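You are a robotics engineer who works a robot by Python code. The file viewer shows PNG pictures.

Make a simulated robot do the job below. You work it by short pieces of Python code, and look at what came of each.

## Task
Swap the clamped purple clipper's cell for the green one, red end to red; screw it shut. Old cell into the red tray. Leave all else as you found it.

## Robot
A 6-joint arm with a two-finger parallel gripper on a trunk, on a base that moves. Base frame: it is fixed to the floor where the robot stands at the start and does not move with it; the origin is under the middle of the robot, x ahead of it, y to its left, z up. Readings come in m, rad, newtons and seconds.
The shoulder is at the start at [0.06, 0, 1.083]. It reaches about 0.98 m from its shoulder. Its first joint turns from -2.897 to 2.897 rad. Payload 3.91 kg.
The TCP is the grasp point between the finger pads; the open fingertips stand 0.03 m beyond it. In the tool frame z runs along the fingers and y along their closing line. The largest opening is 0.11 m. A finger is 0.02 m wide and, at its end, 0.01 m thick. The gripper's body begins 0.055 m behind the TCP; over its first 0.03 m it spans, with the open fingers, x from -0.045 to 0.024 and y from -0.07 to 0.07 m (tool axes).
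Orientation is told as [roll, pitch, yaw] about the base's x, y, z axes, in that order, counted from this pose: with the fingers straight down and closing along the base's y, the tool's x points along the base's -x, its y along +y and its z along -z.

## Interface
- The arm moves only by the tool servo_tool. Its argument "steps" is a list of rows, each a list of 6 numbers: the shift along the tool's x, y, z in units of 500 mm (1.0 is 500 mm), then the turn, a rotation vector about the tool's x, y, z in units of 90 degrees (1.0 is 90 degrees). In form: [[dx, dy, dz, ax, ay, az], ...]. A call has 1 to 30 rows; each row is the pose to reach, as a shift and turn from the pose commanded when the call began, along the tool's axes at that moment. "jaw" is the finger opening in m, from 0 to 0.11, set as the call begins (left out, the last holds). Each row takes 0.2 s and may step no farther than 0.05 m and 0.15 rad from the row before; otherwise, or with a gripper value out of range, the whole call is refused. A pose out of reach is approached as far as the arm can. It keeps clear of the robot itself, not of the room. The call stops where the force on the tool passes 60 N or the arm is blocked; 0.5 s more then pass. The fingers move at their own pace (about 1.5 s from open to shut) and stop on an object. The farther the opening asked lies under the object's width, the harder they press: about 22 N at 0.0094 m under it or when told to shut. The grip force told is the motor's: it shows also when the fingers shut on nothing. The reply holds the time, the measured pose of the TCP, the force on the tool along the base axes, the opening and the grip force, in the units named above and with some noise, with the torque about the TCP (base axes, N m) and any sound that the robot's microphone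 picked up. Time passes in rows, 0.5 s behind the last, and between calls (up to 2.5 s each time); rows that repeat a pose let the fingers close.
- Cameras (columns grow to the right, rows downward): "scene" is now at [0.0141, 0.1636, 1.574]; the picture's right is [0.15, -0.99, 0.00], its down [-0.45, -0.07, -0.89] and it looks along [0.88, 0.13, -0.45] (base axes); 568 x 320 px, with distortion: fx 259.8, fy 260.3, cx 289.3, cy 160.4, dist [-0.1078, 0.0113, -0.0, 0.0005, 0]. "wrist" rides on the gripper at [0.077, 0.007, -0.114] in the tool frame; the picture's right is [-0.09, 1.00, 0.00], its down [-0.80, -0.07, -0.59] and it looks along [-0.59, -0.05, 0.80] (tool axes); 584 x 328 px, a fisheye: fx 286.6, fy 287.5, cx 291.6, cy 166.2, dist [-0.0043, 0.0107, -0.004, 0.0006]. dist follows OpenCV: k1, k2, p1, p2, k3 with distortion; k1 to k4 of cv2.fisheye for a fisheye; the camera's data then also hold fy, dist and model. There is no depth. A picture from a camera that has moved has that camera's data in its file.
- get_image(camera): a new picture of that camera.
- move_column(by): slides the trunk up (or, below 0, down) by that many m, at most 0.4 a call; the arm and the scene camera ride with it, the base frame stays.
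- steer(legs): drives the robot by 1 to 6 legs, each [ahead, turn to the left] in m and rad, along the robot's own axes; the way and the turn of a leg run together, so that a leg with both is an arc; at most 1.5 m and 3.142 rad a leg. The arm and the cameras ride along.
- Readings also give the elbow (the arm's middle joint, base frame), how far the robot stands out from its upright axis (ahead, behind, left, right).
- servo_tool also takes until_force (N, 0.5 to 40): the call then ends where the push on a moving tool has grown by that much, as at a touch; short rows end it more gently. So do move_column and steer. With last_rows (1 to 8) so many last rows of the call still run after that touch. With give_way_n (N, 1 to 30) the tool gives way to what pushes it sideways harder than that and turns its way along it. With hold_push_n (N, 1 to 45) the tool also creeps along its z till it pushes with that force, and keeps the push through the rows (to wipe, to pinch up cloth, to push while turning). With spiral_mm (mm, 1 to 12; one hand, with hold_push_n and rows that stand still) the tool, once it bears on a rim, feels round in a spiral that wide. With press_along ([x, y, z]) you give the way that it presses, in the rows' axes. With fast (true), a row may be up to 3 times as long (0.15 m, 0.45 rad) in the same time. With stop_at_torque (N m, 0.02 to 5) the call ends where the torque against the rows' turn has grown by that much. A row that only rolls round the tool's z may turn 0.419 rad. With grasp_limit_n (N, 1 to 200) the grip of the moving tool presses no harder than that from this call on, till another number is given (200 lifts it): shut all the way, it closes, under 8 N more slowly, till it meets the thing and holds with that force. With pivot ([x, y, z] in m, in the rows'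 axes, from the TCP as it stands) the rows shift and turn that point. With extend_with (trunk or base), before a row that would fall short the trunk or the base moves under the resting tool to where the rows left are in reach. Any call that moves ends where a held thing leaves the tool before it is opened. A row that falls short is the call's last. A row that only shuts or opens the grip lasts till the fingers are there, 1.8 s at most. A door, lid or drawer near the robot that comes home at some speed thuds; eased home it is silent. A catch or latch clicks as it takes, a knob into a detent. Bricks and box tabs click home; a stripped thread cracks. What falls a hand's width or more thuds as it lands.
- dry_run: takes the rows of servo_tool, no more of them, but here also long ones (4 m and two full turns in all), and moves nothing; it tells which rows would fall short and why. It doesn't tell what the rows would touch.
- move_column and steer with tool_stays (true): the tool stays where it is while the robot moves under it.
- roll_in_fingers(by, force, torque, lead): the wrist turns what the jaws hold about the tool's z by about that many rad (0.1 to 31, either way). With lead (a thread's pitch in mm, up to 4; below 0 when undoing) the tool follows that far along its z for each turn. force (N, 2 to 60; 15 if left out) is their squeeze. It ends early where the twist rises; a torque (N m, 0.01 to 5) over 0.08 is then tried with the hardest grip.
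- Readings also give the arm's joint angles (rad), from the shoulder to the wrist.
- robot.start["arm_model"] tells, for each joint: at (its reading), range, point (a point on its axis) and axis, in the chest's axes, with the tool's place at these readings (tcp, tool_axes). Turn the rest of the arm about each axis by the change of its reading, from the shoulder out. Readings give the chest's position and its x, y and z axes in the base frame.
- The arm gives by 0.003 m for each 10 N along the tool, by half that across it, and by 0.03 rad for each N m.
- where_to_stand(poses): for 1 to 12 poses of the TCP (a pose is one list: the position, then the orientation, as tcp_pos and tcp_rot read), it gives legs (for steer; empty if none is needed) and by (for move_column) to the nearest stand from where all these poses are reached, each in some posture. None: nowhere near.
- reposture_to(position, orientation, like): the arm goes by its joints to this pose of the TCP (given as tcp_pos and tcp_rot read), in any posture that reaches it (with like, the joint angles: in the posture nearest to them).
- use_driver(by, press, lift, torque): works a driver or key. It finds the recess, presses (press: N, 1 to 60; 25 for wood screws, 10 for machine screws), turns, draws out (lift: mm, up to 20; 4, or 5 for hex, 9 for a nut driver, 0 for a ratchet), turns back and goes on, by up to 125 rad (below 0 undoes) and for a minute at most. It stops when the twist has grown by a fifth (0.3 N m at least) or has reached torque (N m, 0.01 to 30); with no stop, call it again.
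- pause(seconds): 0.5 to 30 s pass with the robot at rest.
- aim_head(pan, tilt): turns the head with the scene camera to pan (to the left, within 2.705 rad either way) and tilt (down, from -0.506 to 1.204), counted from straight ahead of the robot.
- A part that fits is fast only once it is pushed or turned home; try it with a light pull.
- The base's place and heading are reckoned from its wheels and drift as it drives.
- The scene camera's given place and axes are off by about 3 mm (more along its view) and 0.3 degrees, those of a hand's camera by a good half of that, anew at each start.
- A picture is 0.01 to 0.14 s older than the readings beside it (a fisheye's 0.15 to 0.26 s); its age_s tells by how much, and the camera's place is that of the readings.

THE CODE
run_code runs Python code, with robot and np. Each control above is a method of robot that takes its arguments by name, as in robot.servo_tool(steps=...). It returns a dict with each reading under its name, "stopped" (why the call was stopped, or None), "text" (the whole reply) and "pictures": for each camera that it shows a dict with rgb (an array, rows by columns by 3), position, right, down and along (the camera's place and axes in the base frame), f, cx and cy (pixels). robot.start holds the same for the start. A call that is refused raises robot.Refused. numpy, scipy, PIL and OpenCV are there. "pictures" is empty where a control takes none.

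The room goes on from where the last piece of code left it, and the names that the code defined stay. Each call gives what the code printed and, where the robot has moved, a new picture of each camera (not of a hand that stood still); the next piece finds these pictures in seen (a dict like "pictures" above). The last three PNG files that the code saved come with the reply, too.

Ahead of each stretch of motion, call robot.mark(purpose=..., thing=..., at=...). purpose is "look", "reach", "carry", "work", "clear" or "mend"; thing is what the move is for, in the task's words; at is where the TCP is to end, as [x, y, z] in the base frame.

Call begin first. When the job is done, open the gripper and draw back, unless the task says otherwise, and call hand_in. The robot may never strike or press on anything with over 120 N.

Request:
begin()

```text
The code runs in /workdir/runs/start0.
clock: 0.0
tcp_pos: [0.4169, -0.2568, 1.0953]
tcp_rot: [0.0, 0.001, -0.001]
ft_force: [0.2, 0.4, 0.3]
torque: [0.0, -0.01, 0.02]
opening: 0.1099
grip_force: 0.1
joint angles: [0.623, 0.178, 0.0, 1.967, 0.0, 0.995, -0.623]
elbow: [0.1498, -0.0627, 1.4708]
trunk travel left (down, up): [-0.508, 0.102]
robot x, y, heading: [0.0, -0.0003, 0.002]
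stands out: [0.475, 0.26, 0.263, 0.326]
chest position: [-0.0003, -0.0002, 1.0829]
chest axes: [[1.0, 0.0, -0.0001], [0.0, 1.0, 0.0], [0.0001, 0.0, 1.0]]
head pan, tilt: [0.15, 0.471]
at 0 s; pictures: scene, wrist
```

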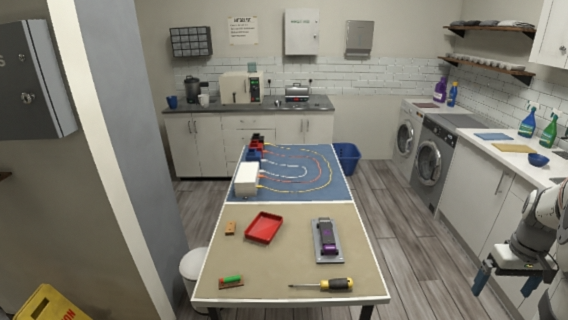

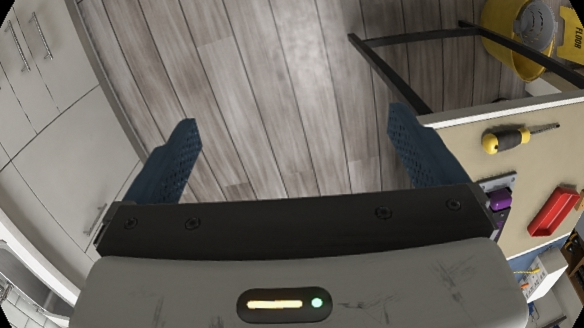

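```python
import numpy as np, cv2
from PIL import Image
s=robot.start
for k,v in s.items():
    if k not in('pictures',): print(k,':',v)
for c,p in s['pictures'].items():
    print(c,{k:v for k,v in p.items() if k!='rgb'})
im=s['pictures']['scene']['rgb']
Image.fromarray(im[190:320,180:400]).resize((1320,780),Image.BICUBIC).save('a.png')
```

```text
stopped : None
text : clock: 0.0
tcp_pos: [0.4169, -0.2568, 1.0953]
tcp_rot: [0.0, 0.001, -0.001]
ft_force: [0.2, 0.4, 0.3]
torque: [0.0, -0.01, 0.02]
opening: 0.1099
grip_force: 0.1
joint angles: [0.623, 0.178, 0.0, 1.967, 0.0, 0.995, -0.623]
elbow: [0.1498, -0.0627, 1.4708]
trunk travel left (down, up): [-0.508, 0.102]
robot x, y, heading: [0.0, -0.0003, 0.002]
stands out: [0.475, 0.26, 0.263, 0.326]
chest position: [-0.0003, -0.0002, 1.0829]
chest axes: [[1.0, 0.0, -0.0001], [0.0, 1.0, 0.0], [0.0001, 0.0, 1.0]]
head pan, tilt: [0.15, 0.471]
clock : 0.0
tcp_pos : [0.4169, -0.2568, 1.0953]
tcp_rot : [0.0, 0.001, -0.001]
ft_force : [0.2, 0.4, 0.3]
torque : [0.0, -0.01, 0.02]
opening : 0.1099
grip_force : 0.1
joint angles : [0.623, 0.178, 0.0, 1.967, 0.0, 0.995, -0.623]
elbow : [0.1498, -0.0627, 1.4708]
trunk travel left (down, up) : [-0.508, 0.102]
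robot x, y, heading : [0.0, -0.0003, 0.002]
stands out : [0.475, 0.26, 0.263, 0.326]
chest position : [-0.0003, -0.0002, 1.0829]
chest axes : [[1.0, 0.0, -0.0001], [0.0, 1.0, 0.0], [0.0001, 0.0, 1.0]]
head pan, tilt : [0.15, 0.471]
arm_model : {'at': [0.62256, 0.17837, 0.0, 1.96786, 0.0, 0.99554, -0.62273], 'range': [[-2.86234, 2.86234], [-1.46608, 2.05949], [0.0, 0.0], [0.03491, 2.56563], [-2.86234, 2.86234], [-2.00713, 2.00713], [-3.00197, 3.00197]], 'point': [[0.0599, 0.0, -0.1598], [0.0599, 0.0, 0.0002], [0.0772, -0.0124, 0.1183], [0.1478, -0.0631, 0.3871], [0.2452, -0.133, 0.3544], [0.4167, -0.2561, 0.2175], [0.4167, -0.2561, 0.1475]], 'axis': [[0.0001, 0.0, -1.0], [0.5832, 0.8123, 0.0], [0.0, 0.0, 0.0], [0.5832, 0.8123, 0.0], [0.6816, -0.4893, -0.5441], [0.5832, 0.8124, 0.0], [0.0001, 0.0, -1.0]], 'slides': [False, False, False, False, False, False, False], 'tcp': [0.4167, -0.2561, 0.0125], 'tool_axes': [[-1.0, 0.0, -0.0001], [0.0, 1.0, 0.0], [0.0001, 0.0, -1.0]]}
scene {'position': array([0.0141, 0.1636, 1.574 ]), 'right': array([ 0.1491, -0.9888,  0.    ]), 'down': array([-0.4491, -0.0677, -0.8909]), 'along': array([ 0.881 ,  0.1329, -0.4541]), 'f': 259.8, 'cx': 289.3, 'cy': 160.4, 'fy': 260.3, 'dist': array([-0.1078,  0.0113, -0.    ,  0.0005,  0.    ]), 'model': 'radial', 'age_s': 0.025}
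wrist {'position': array([ 0.3386, -0.2489,  1.2088]), 'right': array([ 0.0885,  0.9961, -0.0013]), 'down': array([ 0.8014, -0.0704,  0.5939]), 'along': array([ 0.5915, -0.0536, -0.8046]), 'f': 286.6, 'cx': 291.6, 'cy': 166.2, 'fy': 287.5, 'dist': array([-0.0043,  0.0107, -0.004 ,  0.0006]), 'model': 'fisheye', 'age_s': 0.164}
at 0 s; pictures: a.png
```

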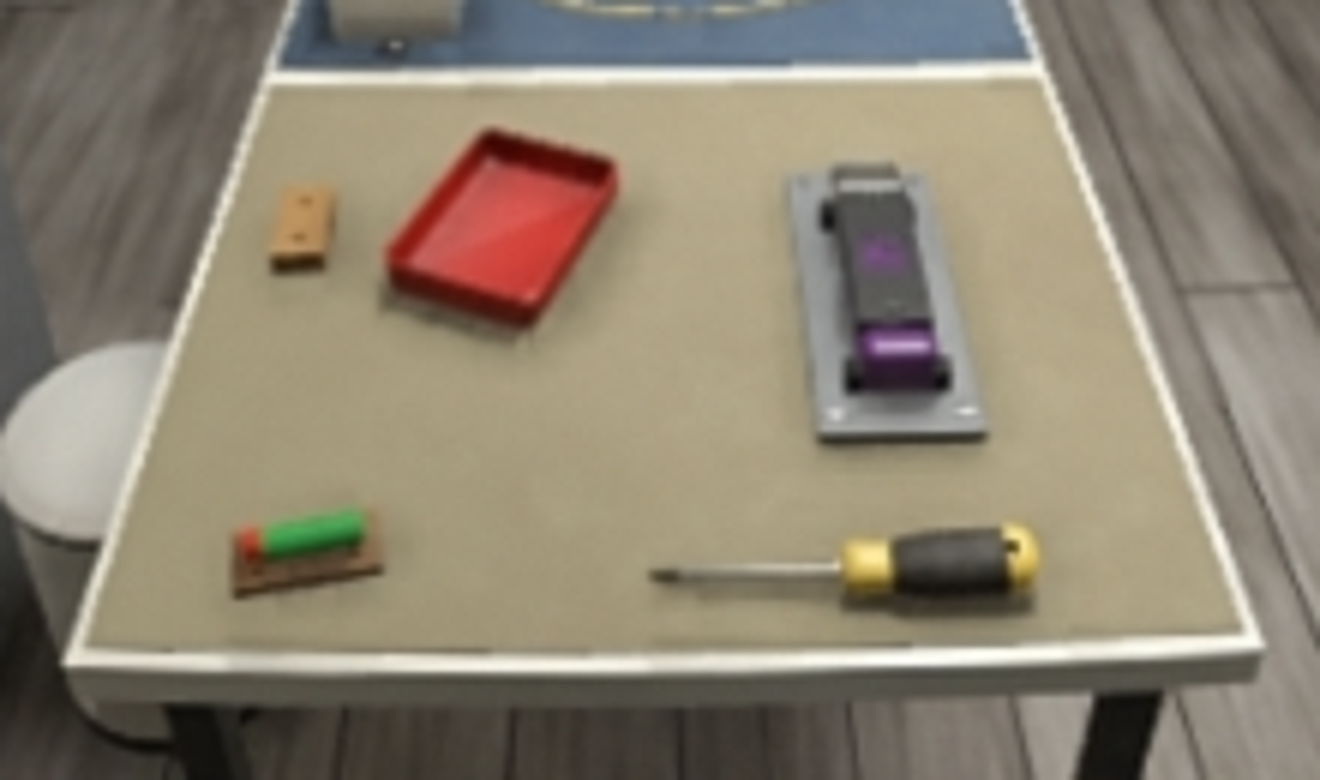

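```python
from scipy.spatial.transform import Rotation as Rot
from scipy.optimize import least_squares
np.set_printoptions(precision=4,suppress=True)
def Kof(p): return np.array([[p['f'],0,p['cx']],[0,p['fy'],p['cy']],[0,0,1.]])
def Rof(p): return np.array([p['right'],p['down'],p['along']]).T
def ray(p,uv):
    pt=np.array(uv,float).reshape(1,1,2)
    if p['model']=='fisheye': n=cv2.fisheye.undistortPoints(pt,Kof(p),np.array(p['dist'],float))[0,0]
    else: n=cv2.undistortPointsIter(pt,Kof(p),np.array(p['dist'],float),None,None,(3,100,1e-9))[0,0]
    d=Rof(p)@np.array([n[0],n[1],1.]); return np.array(p['position']),d/np.linalg.norm(d)
def proj(p,X):
    X=np.atleast_2d(np.array(X,float)); c=(X-p['position'])@Rof(p)
    if p['model']=='fisheye': uv=cv2.fisheye.projectPoints(c.reshape(-1,1,3),np.zeros(3),np.zeros(3),Kof(p),np.array(p['dist'],float))[0]
    else: uv=cv2.projectPoints(c.reshape(-1,1,3),np.zeros(3),np.zeros(3),Kof(p),np.array(p['dist'],float))[0]
    return uv.reshape(-1,2).squeeze()
def onz(p,uv,z):
    o,d=ray(p,uv); return o+d*(z-o[2])/d[2]
def tri(obs):
    A=np.zeros((3,3));b=np.zeros(3)
    for p,uv in obs:
        o,d=ray(p,uv);M=np.eye(3)-np.outer(d,d);A+=M;b+=M@o
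    X=np.linalg.solve(A,b)
    X=least_squares(lambda X:np.concatenate([proj(p,X)-uv for p,uv in obs]),X).x
    return X,[np.round(proj(p,X)-uv,2) for p,uv in obs]
def shot(cam,n=6):
    ps=[robot.get_image(camera=cam)['pictures'][cam] for i in range(n)]
    p=dict(ps[-1]); p['rgb']=np.mean([q['rgb'].astype(float) for q in ps],0)
    for k in('position','right','down','along'): p[k]=np.mean([q[k] for q in ps],0)
    return p
from PIL import ImageDraw
def crop(p,x0,y0,x1,y1,sc,name,marks=(),gamma=1.0,grid=10):
    a=np.clip(p['rgb'],0,255).astype(float)
    a=(255*(a/255)**gamma).astype(np.uint8)
    im=Image.fromarray(a[y0:y1,x0:x1]).resize(((x1-x0)*sc,(y1-y0)*sc),Image.LANCZOS)
    d=ImageDraw.Draw(im)
    for x in range(-(-x0//grid)*grid,x1,grid):
        X=(x-x0+.5)*sc; d.line([X,0,X,6],fill=(255,255,0)); d.text((X+2,6),str(x),fill=(255,255,0))
    for y in range(-(-y0//grid)*grid,y1,grid):
        Y=(y-y0+.5)*sc; d.line([0,Y,6,Y],fill=(255,255,0)); d.text((8,Y-5),str(y),fill=(255,255,0))
    for m in marks:
        X=(m[0]-x0+.5)*sc;Y=(m[1]-y0+.5)*sc; d.line([X-4,Y,X+4,Y],fill=(0,255,255));d.line([X,Y-4,X,Y+4],fill=(0,255,255))
    im.save(name)
S0=shot('scene',10);W0=shot('wrist',10)
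crop(S0,300,210,360,300,12,'a.png',gamma=0.8)
crop(W0,464,100,584,290,6,'b.png')
crop(S0,205,205,295,300,11,'c.png')
```

```text
at 0 s; pictures: a.png, b.png, c.png
```

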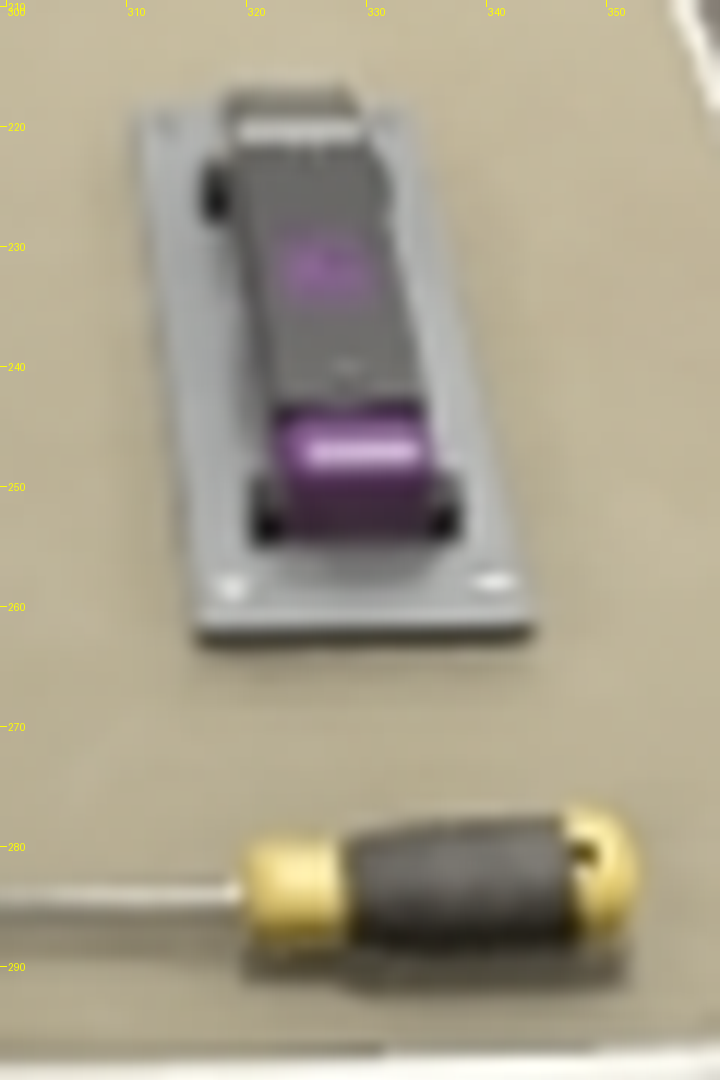

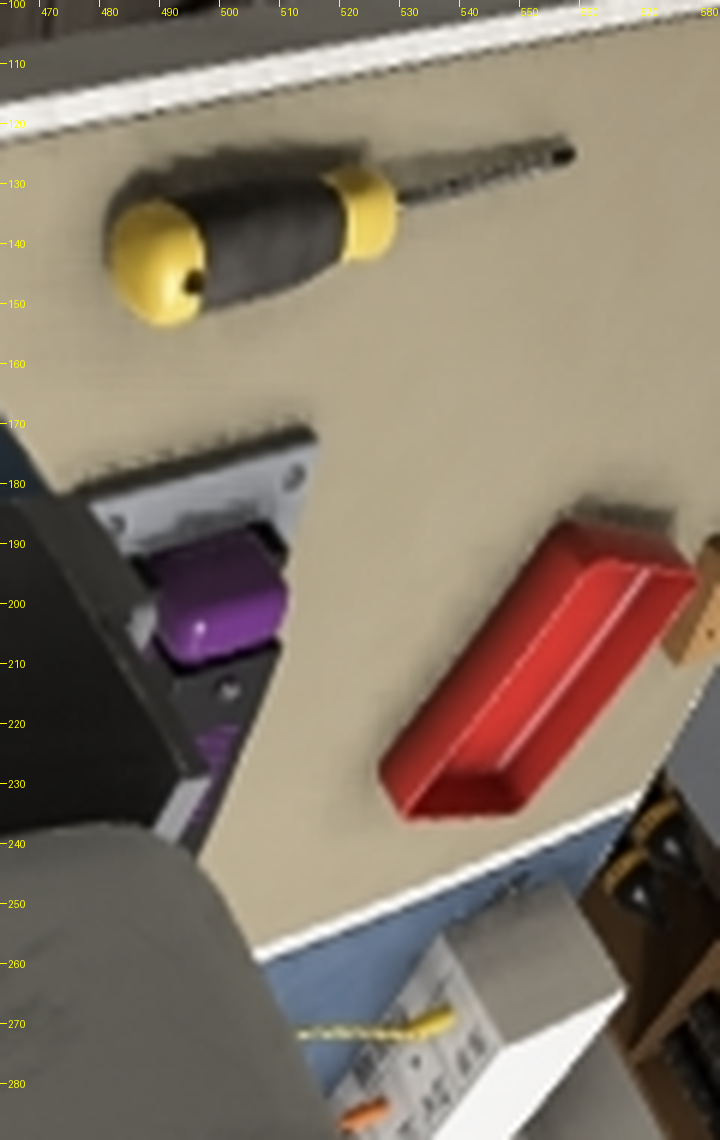

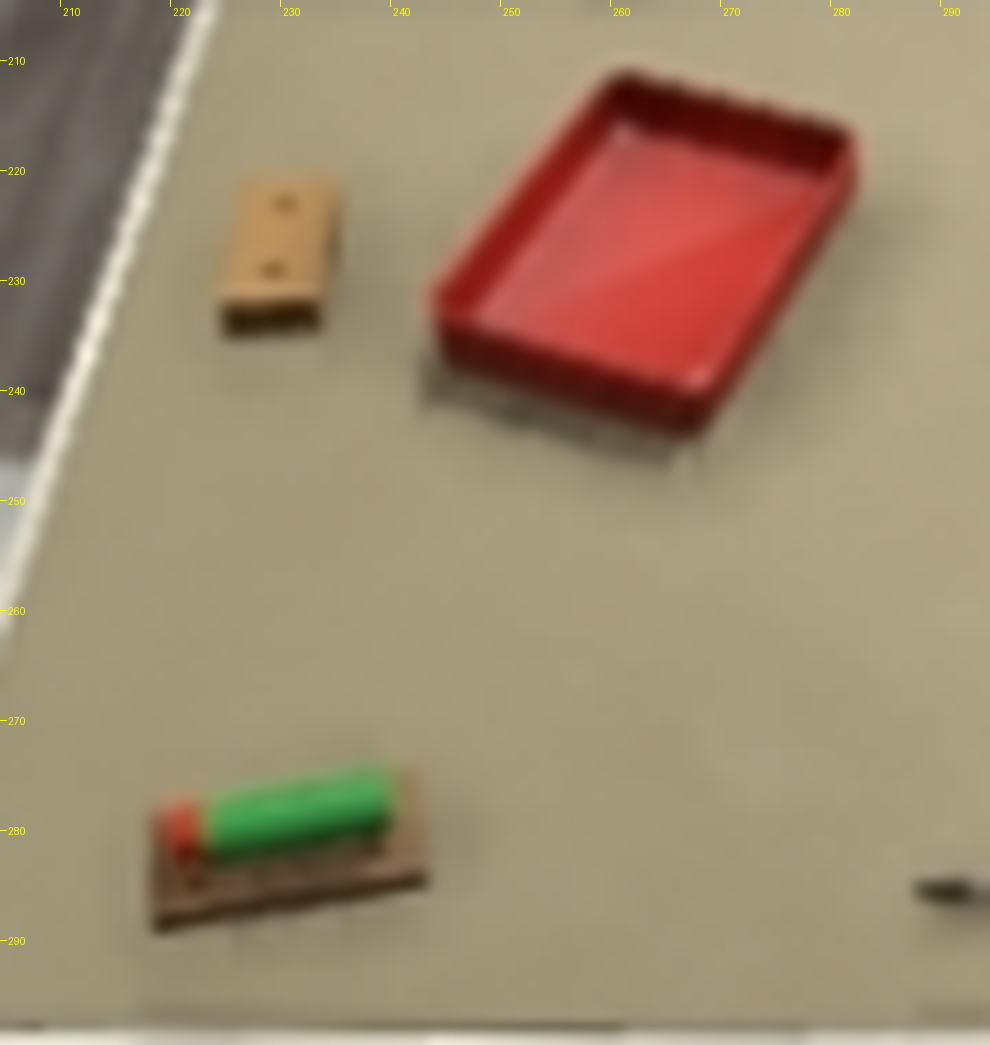

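```python
pairs={'tip':((287.7,285.5),(559,124.8)),'collar':((319.6,284),(528.5,133.3)),'hole':((348,280.6),(495.8,146.5)),'screw':((328.4,240.3),(501.7,214.3)),
'plateNL':((315.8,261.7),(516.3,172.5)),'boltNL':((318.7,258.5),(512.3,178.8)),'boltNR':((340.5,257.9),(482.8,186.6)),'trayFR':((281.7,216),(531,236)),'trayNL':((243.6,232.5),(579,195.3)),'trayNR':((268,241),(562,193.5)),'hole1':((229.3,229),(581.7,205))}
for k,(a,b) in pairs.items(): print(k,*tri([(S0,a),(W0,b)]))
```

```text
tip [0.5441 0.2487 0.8562] [array([ 0.01, -0.29]), array([-0.03, -0.18])]
collar [0.5546 0.1489 0.8675] [array([ 0.  , -0.02]), array([-0.  , -0.01])]
hole [0.5678 0.0617 0.8826] [array([ 0.01, -0.21]), array([-0.02, -0.11])]
screw [0.7152 0.128  0.9026] [array([-0.02,  0.09]), array([0.  , 0.05])]
plateNL [0.65   0.1666 0.8589] [array([-0.02,  0.15]), array([0.01, 0.09])]
boltNL [0.6615 0.1575 0.8633] [array([-0.03,  0.23]), array([0.01, 0.13])]
boltNR [0.6709 0.0821 0.8651] [array([-0.08,  0.62]), array([0.03, 0.34])]
trayFR [0.8569 0.3226 0.8778] [array([ 0.05, -0.2 ]), array([-0.  , -0.13])]
trayNL [0.7399 0.4521 0.8743] [array([ 0.06, -0.3 ]), array([-0.02, -0.21])]
trayNR [0.7128 0.3482 0.8776] [array([ 0.25, -1.41]), array([-0.09, -0.92])]
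hole1 [0.7915 0.5274 0.8578] [array([ 0.93, -4.41]), array([-0.3 , -3.14])]
at 0 s; pictures: none, as the robot has not moved
```

```python
ZT=0.851
def ortho(p,x0,x1,y0,y1,z,res,name=None,gamma=1.0,grid=0.05,marks=()):
    xs=np.arange(x1,x0,-res); ys=np.arange(y1,y0,-res)
    X,Y=np.meshgrid(xs,ys,indexing='ij')
    uv=proj(p,np.c_[X.ravel(),Y.ravel(),np.full(X.size,z)]).reshape(X.shape+(2,)).astype(np.float32)
    a=cv2.remap(np.clip(p['rgb'],0,255).astype(np.float32),uv[...,0],uv[...,1],cv2.INTER_CUBIC)
    a=(255*(np.clip(a,0,255)/255)**gamma).astype(np.uint8)
    im=Image.fromarray(a); d=ImageDraw.Draw(im)
    for x in np.arange(np.ceil(x0/grid)*grid,x1,grid):
        r=(x1-x)/res; d.line([0,r,8,r],fill=(255,255,0)); d.text((10,r-5),'%.3f'%x,fill=(255,255,0))
        for y in np.arange(np.ceil(y0/grid)*grid,y1,grid):
            c=(y1-y)/res; d.point([c,r],fill=(255,255,0))
    for y in np.arange(np.ceil(y0/grid)*grid,y1,grid):
        c=(y1-y)/res; d.line([c,0,c,8],fill=(255,255,0)); d.text((c-12,10),'%.3f'%y,fill=(255,255,0))
    for m in marks:
        r=(x1-m[0])/res;c=(y1-m[1])/res; d.line([c-5,r,c+5,r],fill=(0,255,255));d.line([c,r-5,c,r+5],fill=(0,255,255))
    if name: im.save(name)
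    return im
ortho(S0,0.45,1.05,-0.15,0.65,ZT,0.0007,'a.png')
AM=robot.start['arm_model']; q0=np.array(AM['at']); rng=np.array(AM['range'])
def fk(q,chest=np.array([0,0,1.083]),pts=False):
    R=np.eye(3);t=np.zeros(3);P=[]
    for i in range(7):
        a=np.array(AM['axis'][i]);p=np.array(AM['point'][i]);P.append(R@p+t+chest)
        if np.linalg.norm(a)<.5: continue
        Ri=Rot.from_rotvec(a/np.linalg.norm(a)*(q[i]-q0[i])).as_matrix()
        t=t+R@(p-Ri@p);R=R@Ri
    o=(R@np.array(AM['tcp'])+t+chest,R@np.array(AM['tool_axes']).T)
    return (o+(np.array(P),)) if pts else o
idx=[0,1,3,4,5,6]
def ik(p,R,qs,chest=np.array([0,0,1.083])):
    def f(x):
        q=np.zeros(7);q[idx]=x;a,b=fk(q,chest);return np.r_[a-p,0.3*Rot.from_matrix(b@R.T).as_rotvec(),1e-4*(x-np.array(qs)[idx])]
    r=least_squares(f,np.array(qs)[idx]);q=np.zeros(7);q[idx]=r.x
    return q,np.linalg.norm(r.fun[:6]),bool(np.all((q>=rng[:,0]-1e-6)&(q<=rng[:,1]+1e-6)))
R0=np.diag([-1.,1,-1])
def rpy2R(r): return Rot.from_euler('xyz',r).as_matrix()@R0
def R2rpy(R): return Rot.from_matrix(R@R0.T).as_euler('xyz')
def Rdir(az,el):
    # tool z points along azimuth az, el degrees below level; tool x (camera side) up / towards az
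    az=np.radians(az);el=np.radians(el);h=np.array([np.cos(az),np.sin(az),0]);u=np.array([0,0,1.])
    z=h*np.cos(el)-u*np.sin(el);x=h*np.sin(el)+u*np.cos(el);return np.array([x,np.cross(z,x),z]).T
q=q0
for p,R in [((0.76,0.10,0.99),Rdir(96,90)),((0.565,0.075,0.87),Rdir(96,50)),((0.577,-0.035,0.87),Rdir(96,50)),((0.577,-0.035,0.87),Rdir(96,3)),((0.577,-0.035,1.0),Rdir(96,40)),((0.715,0.128,1.08),Rdir(96,90)),((0.54,0.44,0.88),Rdir(96,90)),((0.8,0.53,0.89),Rdir(96,90))]:
    q,e,ok=ik(np.array(p),R,q);print(p,q,round(e,4),ok)
r=robot.get_image(camera='scene');print(r['text'])
```

```text
(0.76, 0.1, 0.99) [-0.1419  0.9467  0.      0.9739  0.      1.2213  1.6078] 0.0 True
(0.565, 0.075, 0.87) [0.1076 0.7996 0.     1.8481 0.9158 0.9147 0.6249] 0.0 True
(0.577, -0.035, 0.87) [0.3031 0.8501 0.     1.7241 0.7551 1.037  0.6103] 0.0 True
(0.577, -0.035, 0.87) [0.417  1.2004 0.     1.4675 1.0762 1.7525 0.4138] 0.0 True
(0.577, -0.035, 1.0) [0.3441 0.6811 0.     1.6872 0.7877 1.3412 0.7027] 0.0 True
(0.715, 0.128, 1.08) [-0.1929  0.7531  0.      1.0928  0.      1.2959  1.6588] 0.0 True
(0.54, 0.44, 0.88) [-0.7418  0.9277  0.      1.3378  0.0001  0.8764  2.2077] 0.0 True
(0.8, 0.53, 0.89) [-0.6215  1.468   0.      0.1963  0.0001  1.2678  2.0874] 0.1131 True
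taken
at 0 s; pictures: a.png
```

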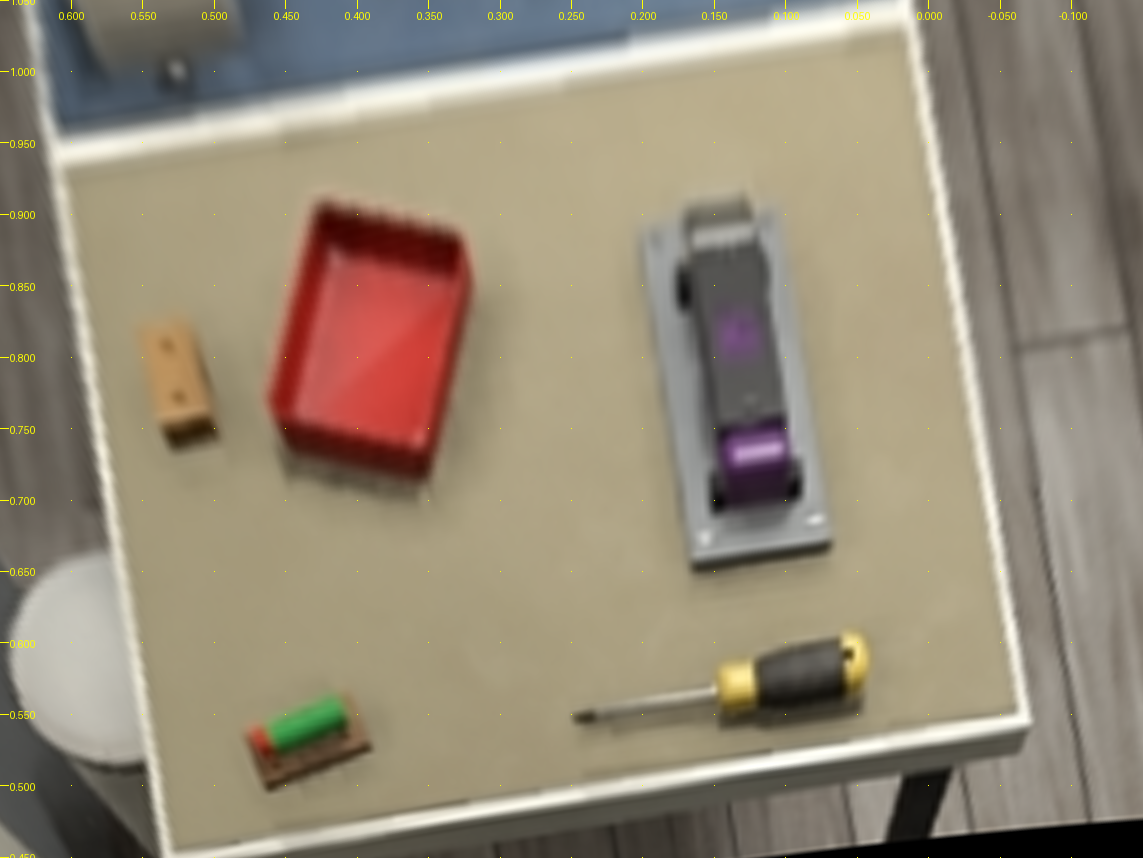

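```python
from scipy.spatial.transform import Slerp
from scipy.ndimage import gaussian_filter1d
CMD=[np.array(robot.start['tcp_pos']),rpy2R(robot.start['tcp_rot'])]
LAST=[robot.start]
def meas(r=None):
    r=r or LAST[0]; return np.array(r['tcp_pos']),rpy2R(r['tcp_rot'])
def sync(r=None):
    CMD[0],CMD[1]=meas(r)
def brief(r):
    print('t',r['clock'],'stop',r['stopped'],'pos',r['tcp_pos'],'rot',r['tcp_rot'],'F',r['ft_force'],'T',r['torque'],'open',r['opening'],'grip',r['grip_force'],'q',r['joint angles'],'chest',r['chest position'][2])
    ex=[l for l in r['text'].split('\n') if l.split(':')[0] not in robot.start]
    if ex: print('   ',ex)
def torows(poses):
    p0,Rc=CMD
    return [list(map(float,np.r_[Rc.T@(p-p0)/0.5,Rot.from_matrix(Rc.T@R).as_rotvec()/(np.pi/2)])) for p,R in poses]
def plan(wps,v=0.04,w=0.12,blend=0.012):
    # flowing path through waypoints [(p,R)], eased at both ends
    P=[CMD[0]]+[np.array(p,float) for p,R in wps];Rs=[CMD[1]]+[R for p,R in wps]
    L=[max(np.linalg.norm(P[i+1]-P[i])/v,Rot.from_matrix(Rs[i].T@Rs[i+1]).magnitude()/w,1e-3) for i in range(len(wps))]
    s=np.r_[0,np.cumsum(L)];T=s[-1];ss=np.linspace(0,T,600)
    D=np.array([np.interp(ss,s,np.array(P)[:,k]) for k in range(3)]).T
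    if len(wps)>1 and blend>0:
        sg=min(blend/v/(T/600),100);pad=np.r_[2*D[0]-D[:0:-1],D,2*D[-1]-D[-2::-1]]
        D=gaussian_filter1d(pad,sg,axis=0)[599:1199]
    n=int(np.ceil(T))+(2 if T>1.5 else 1 if T>.3 else 0)
    wts=np.minimum(1,np.minimum(np.arange(1,n+1),np.arange(n,0,-1))/3.);u=np.minimum(np.cumsum(wts)/wts.sum()*T,T)
    sl=Slerp(s,Rot.from_matrix(Rs))
    return [(np.array([np.interp(x,ss,D[:,k]) for k in range(3)]),sl(x).as_matrix()) for x in u]
def run(poses,quiet=False,**kw):
    for i in range(0,len(poses),30):
        ch=poses[i:i+30]
        r=robot.servo_tool(steps=torows(ch),**kw);LAST[0]=r
        if r['stopped'] or any(k in kw for k in('hold_push_n','give_way_n')): sync(r)
        else: CMD[0],CMD[1]=ch[-1]
        if r['stopped']: break
    if not quiet: brief(r)
    return r
def go(wps,v=0.04,w=0.12,blend=0.012,hold=0,**kw):
    ps=plan(wps,v,w,blend);return run(ps+[ps[-1]]*hold,**kw)
AZ=99.3;RD=Rdir(AZ,90)
tgt=[0.745,0.135,0.98]
robot.mark(purpose='look',thing='purple clipper',at=tgt)
r=go([(tgt,RD)])
W1=shot('wrist',8);S1=shot('scene',8)
crop(W1,130,0,460,200,4,'a.png',gamma=0.8,grid=20)
```

```text
t 4.0 stop None pos [0.7453, 0.1376, 0.9797] rot [0.005, -0.003, -1.406] F [0.2, 1.0, 0.2] T [0.0, -0.02, 0.0] open 0.1099 grip 0.1 q [-0.197, 0.925, 0.0, 1.045, -0.002, 1.168, 1.602] chest 1.0828
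    ["joints allow a turn about the tool's z of: [1.396, -4.538]"]
at 4 s; pictures: scene, wrist, a.png
```

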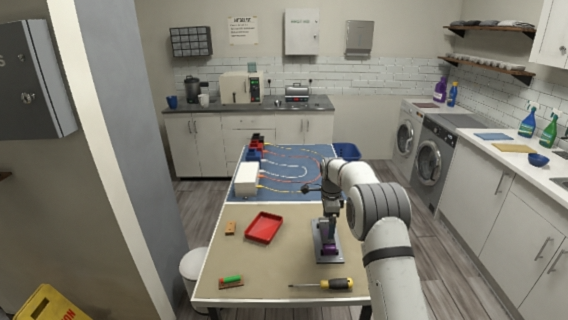

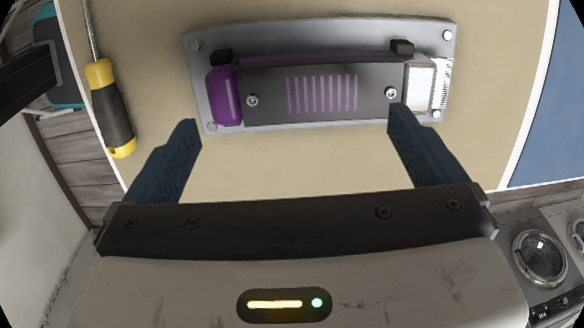

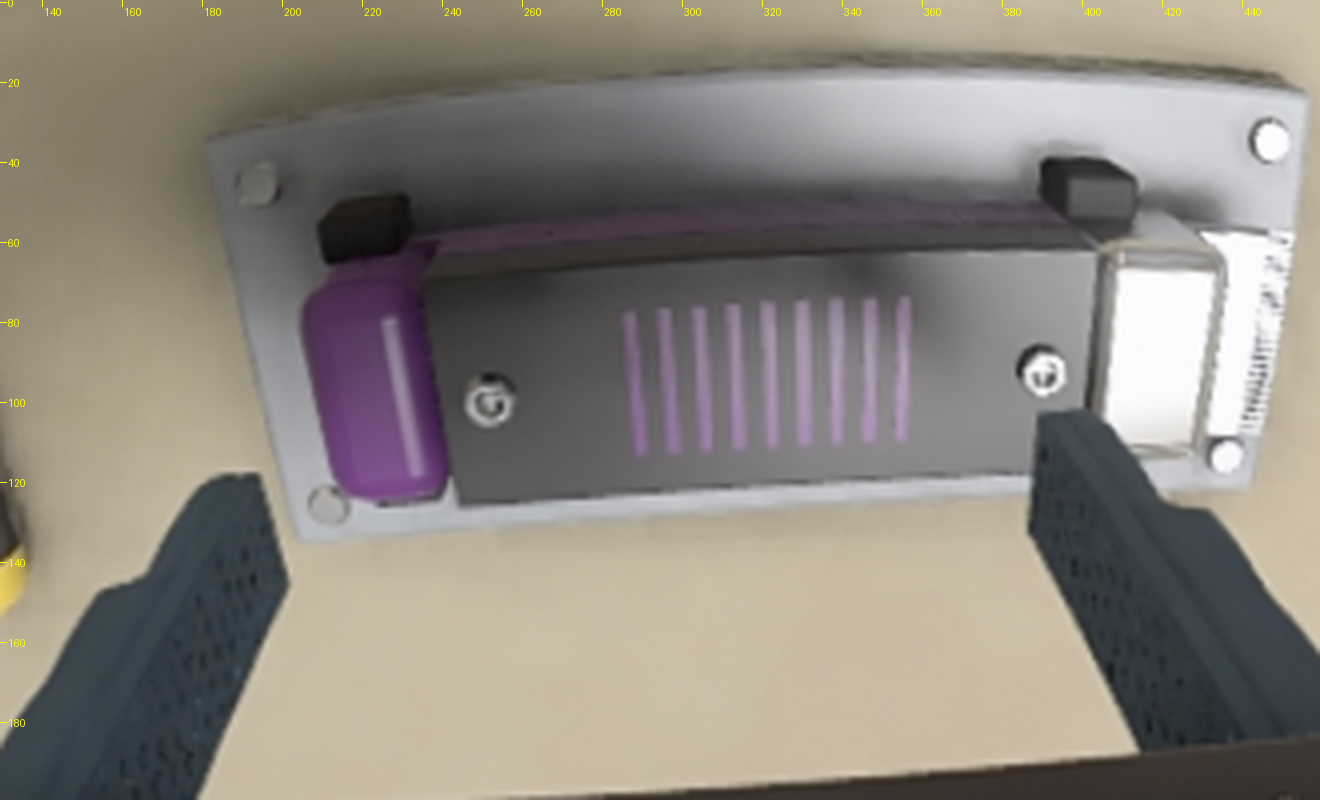

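```python
crop(W1,225,55,285,130,14,'a.png',grid=5)
crop(W1,365,50,425,125,14,'b.png',grid=5)
crop(W1,60,0,160,170,6,'c.png')
print({k:v for k,v in W1.items() if k!='rgb'})
print(robot.get_image(camera='wrist').keys())
```

```text
{'position': array([0.7374, 0.2144, 1.0934]), 'right': array([0.9971, 0.0768, 0.0051]), 'down': array([ 0.0587, -0.8015,  0.5951]), 'along': array([ 0.0498, -0.5929, -0.8037]), 'f': 286.6, 'cx': 291.6, 'cy': 166.2, 'fy': 287.5, 'dist': array([-0.0043,  0.0107, -0.004 ,  0.0006]), 'model': 'fisheye', 'age_s': 0.187}
dict_keys(['stopped', 'text', 'taken', 'pictures'])
at 4 s; pictures: a.png, b.png, c.png
```

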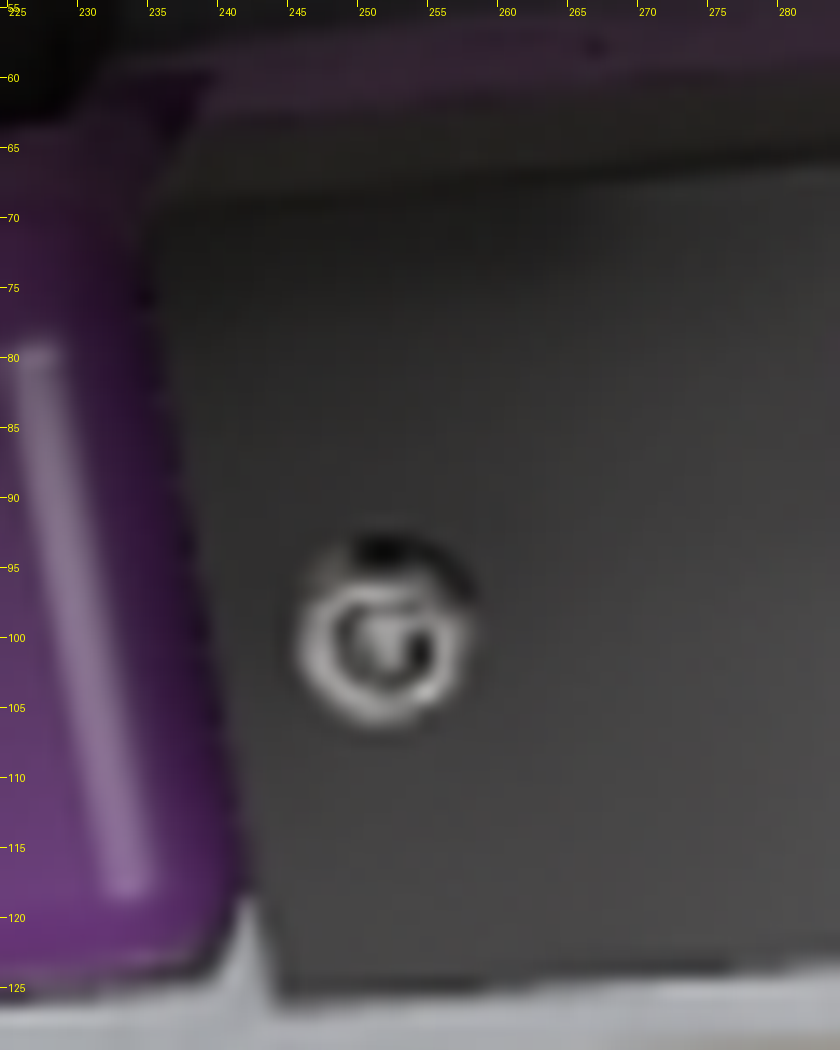

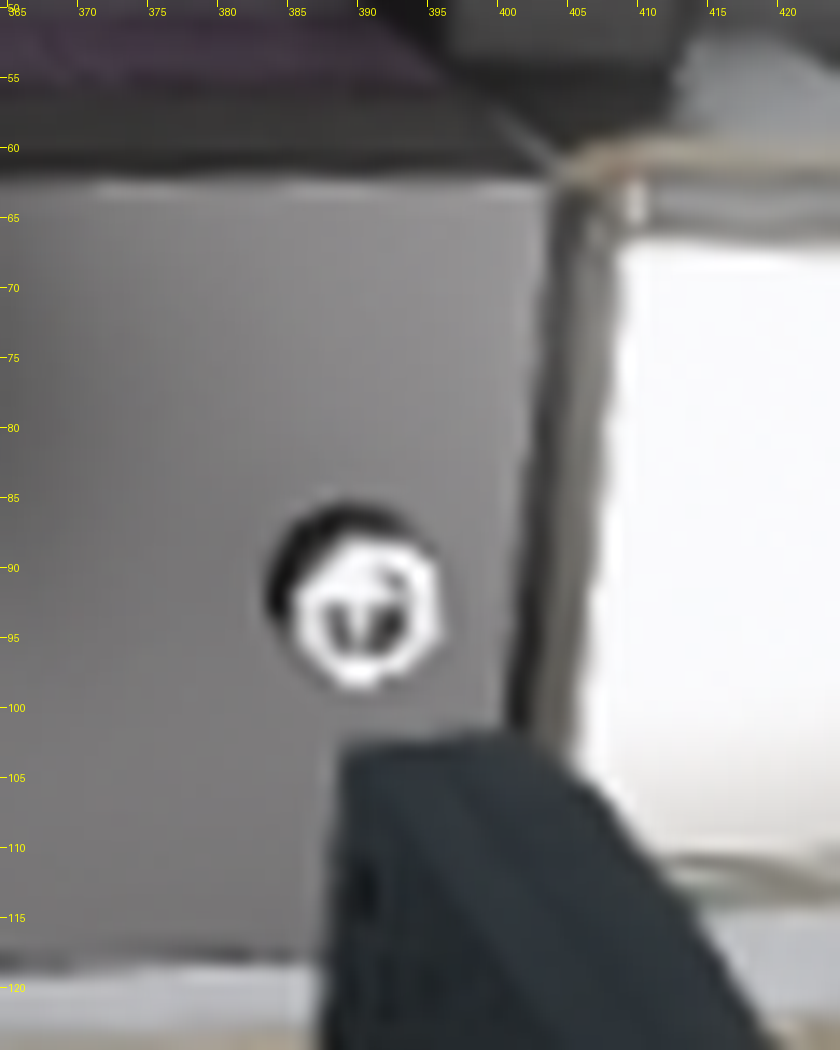

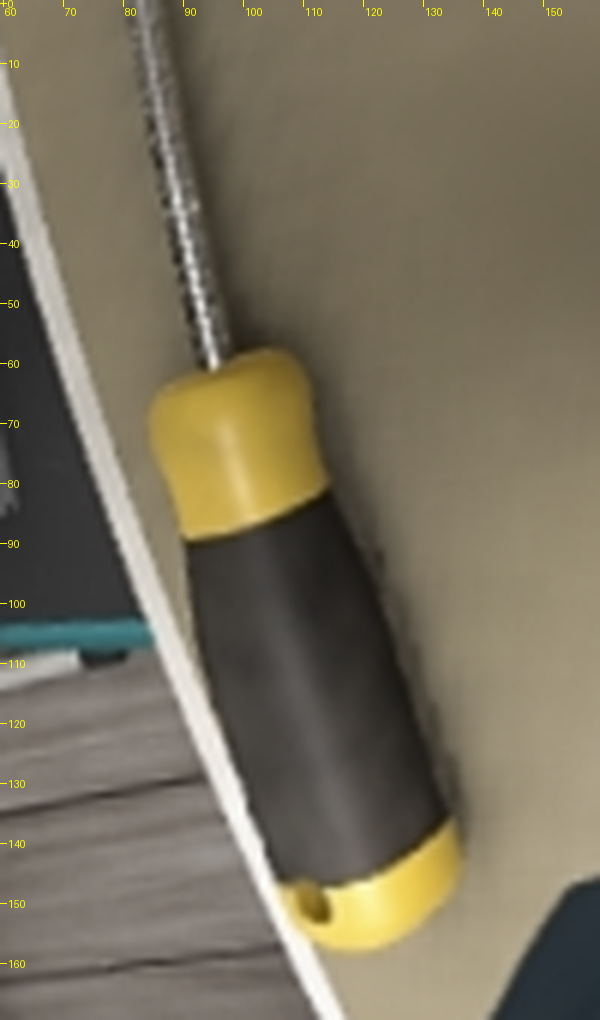

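```python
print('screw1',*tri([(S0,(328.4,240.3)),(W0,(501.7,214.3)),(W1,(251.7,101.0))]))
print('boltNL',*tri([(S0,(318.7,258.5)),(W0,(512.3,178.8)),(W1,(193.3,45.8))]))
print('boltNR',*tri([(S0,(340.5,257.9)),(W0,(482.8,186.6)),(W1,(211.3,126))]))
print('plateNL',*tri([(S0,(315.8,261.7)),(W0,(516.3,172.5)),(W1,(181,34.5))]))
print('hole',*tri([(S0,(348,280.6)),(W0,(495.8,146.5)),(W1,(111.7,150))]))
for z in(0.897,0.90,0.903): print(z,onz(W1,(251.7,101.0),z),onz(W1,(390.7,93.2),z))
for uv in[(234,70),(244,126),(404,62.5)]: print(onz(W1,uv,0.897))
ims=[ortho(p,0.51,0.61,0.02,0.28,0.868,0.00025,grid=0.02) for p in(S0,W0,W1)]
Image.fromarray(np.vstack([np.array(i) for i in ims])).save('a.png')
ortho(W1,0.64,0.9,0.06,0.22,0.897,0.00025,'b.png',grid=0.02,gamma=0.7)
```

```text
screw1 [0.7159 0.1293 0.9016] [array([-0.41,  0.13]), array([ 0.14, -0.17]), array([0.08, 0.14])]
boltNL [0.6613 0.1607 0.8622] [array([-0.96,  0.38]), array([ 0.88, -0.42]), array([0.38, 0.5 ])]
boltNR [0.6732 0.0846 0.8622] [array([-0.88,  0.63]), array([-0.01,  0.14]), array([0.06, 0.23])]
plateNL [0.6494 0.17   0.8582] [array([-1.02,  0.31]), array([ 1.08, -0.5 ]), array([0.45, 0.57])]
hole [0.5677 0.0642 0.8812] [array([-0.84,  0.01]), array([ 0.68, -0.67]), array([0.56, 0.55])]
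0.897 [0.7153 0.1274 0.897 ] [0.8193 0.1435 0.897 ]
0.9 [0.7156 0.1287 0.9   ] [0.8181 0.1446 0.9   ]
0.903 [0.716  0.1301 0.903 ] [0.8168 0.1457 0.903 ]
[0.7021 0.1512 0.897 ]
[0.7094 0.1057 0.897 ]
[0.8242 0.1692 0.897 ]
at 4 s; pictures: a.png, b.png
```

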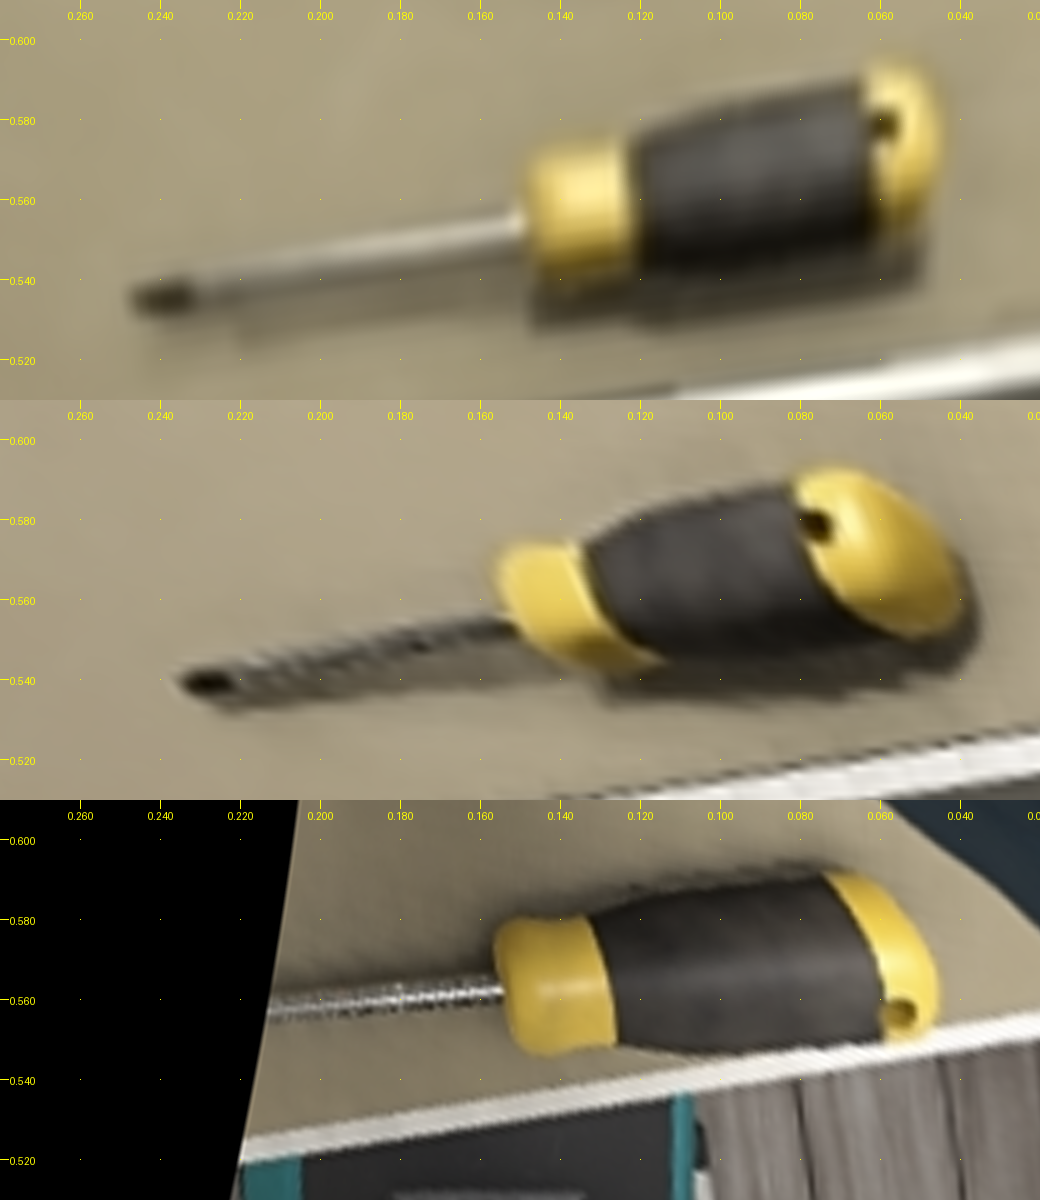

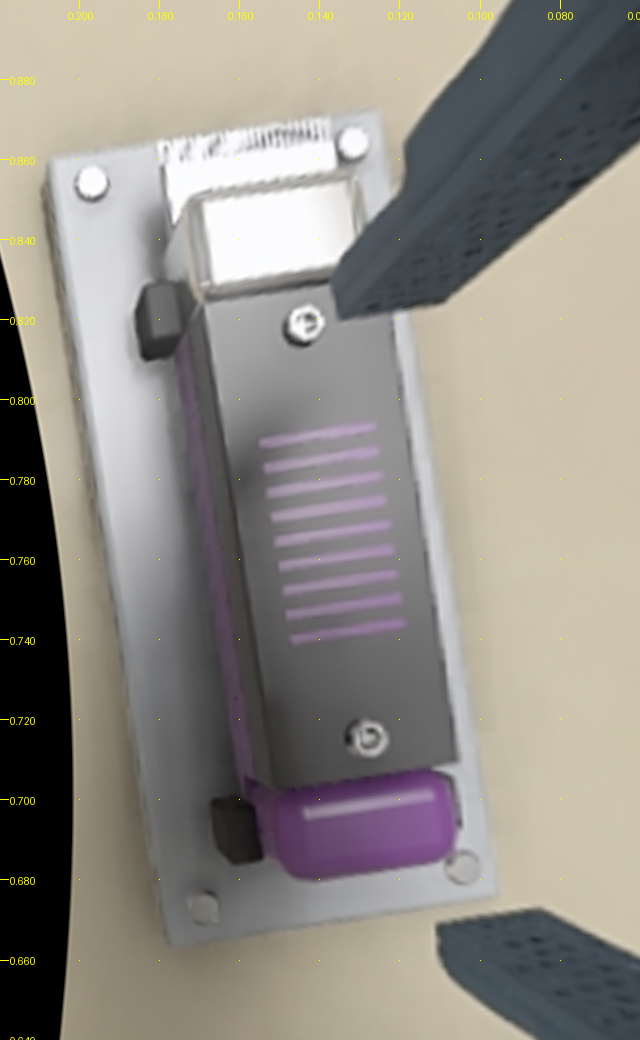

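```python
robot.mark(purpose='reach',thing='purple clipper',at=[0.745,0.135,0.98])
r=robot.steer(legs=[[0.165,0.16]],tool_stays=True);LAST[0]=r;brief(r);print(r['robot x, y, heading'],r['stands out'])
robot.mark(purpose='look',thing='purple clipper',at=[0.745,0.135,0.98])
r=robot.aim_head(pan=-0.08,tilt=0.88);LAST[0]=r;brief(r);sync(r)
W2=shot('wrist',8);S2=shot('scene',8)
crop(S2,160,70,440,260,5,'a.png',gamma=0.8,grid=20)
crop(W2,130,0,460,200,4,'b.png',gamma=0.8,grid=20)
```

```text
t 8.1 stop None pos [0.7451, 0.1393, 0.9793] rot [0.003, -0.001, -1.404] F [-0.4, 0.0, 0.0] T [0.0, 0.03, 0.02] open 0.1099 grip 0.0 q [-0.077, 0.536, 0.0, 1.78, 0.002, 0.824, 1.639] chest 1.0822
[0.1671, 0.0032, 0.158] [0.663, 0.26, 0.263, 0.263]
t 9.4 stop None pos [0.745, 0.1393, 0.9795] rot [0.003, -0.001, -1.404] F [0.2, -0.3, 1.0] T [-0.01, -0.01, 0.04] open 0.1099 grip 0.0 q [-0.077, 0.536, 0.0, 1.78, 0.002, 0.824, 1.639] chest 1.0823
at 9 s; pictures: scene, wrist, a.png, b.png
```

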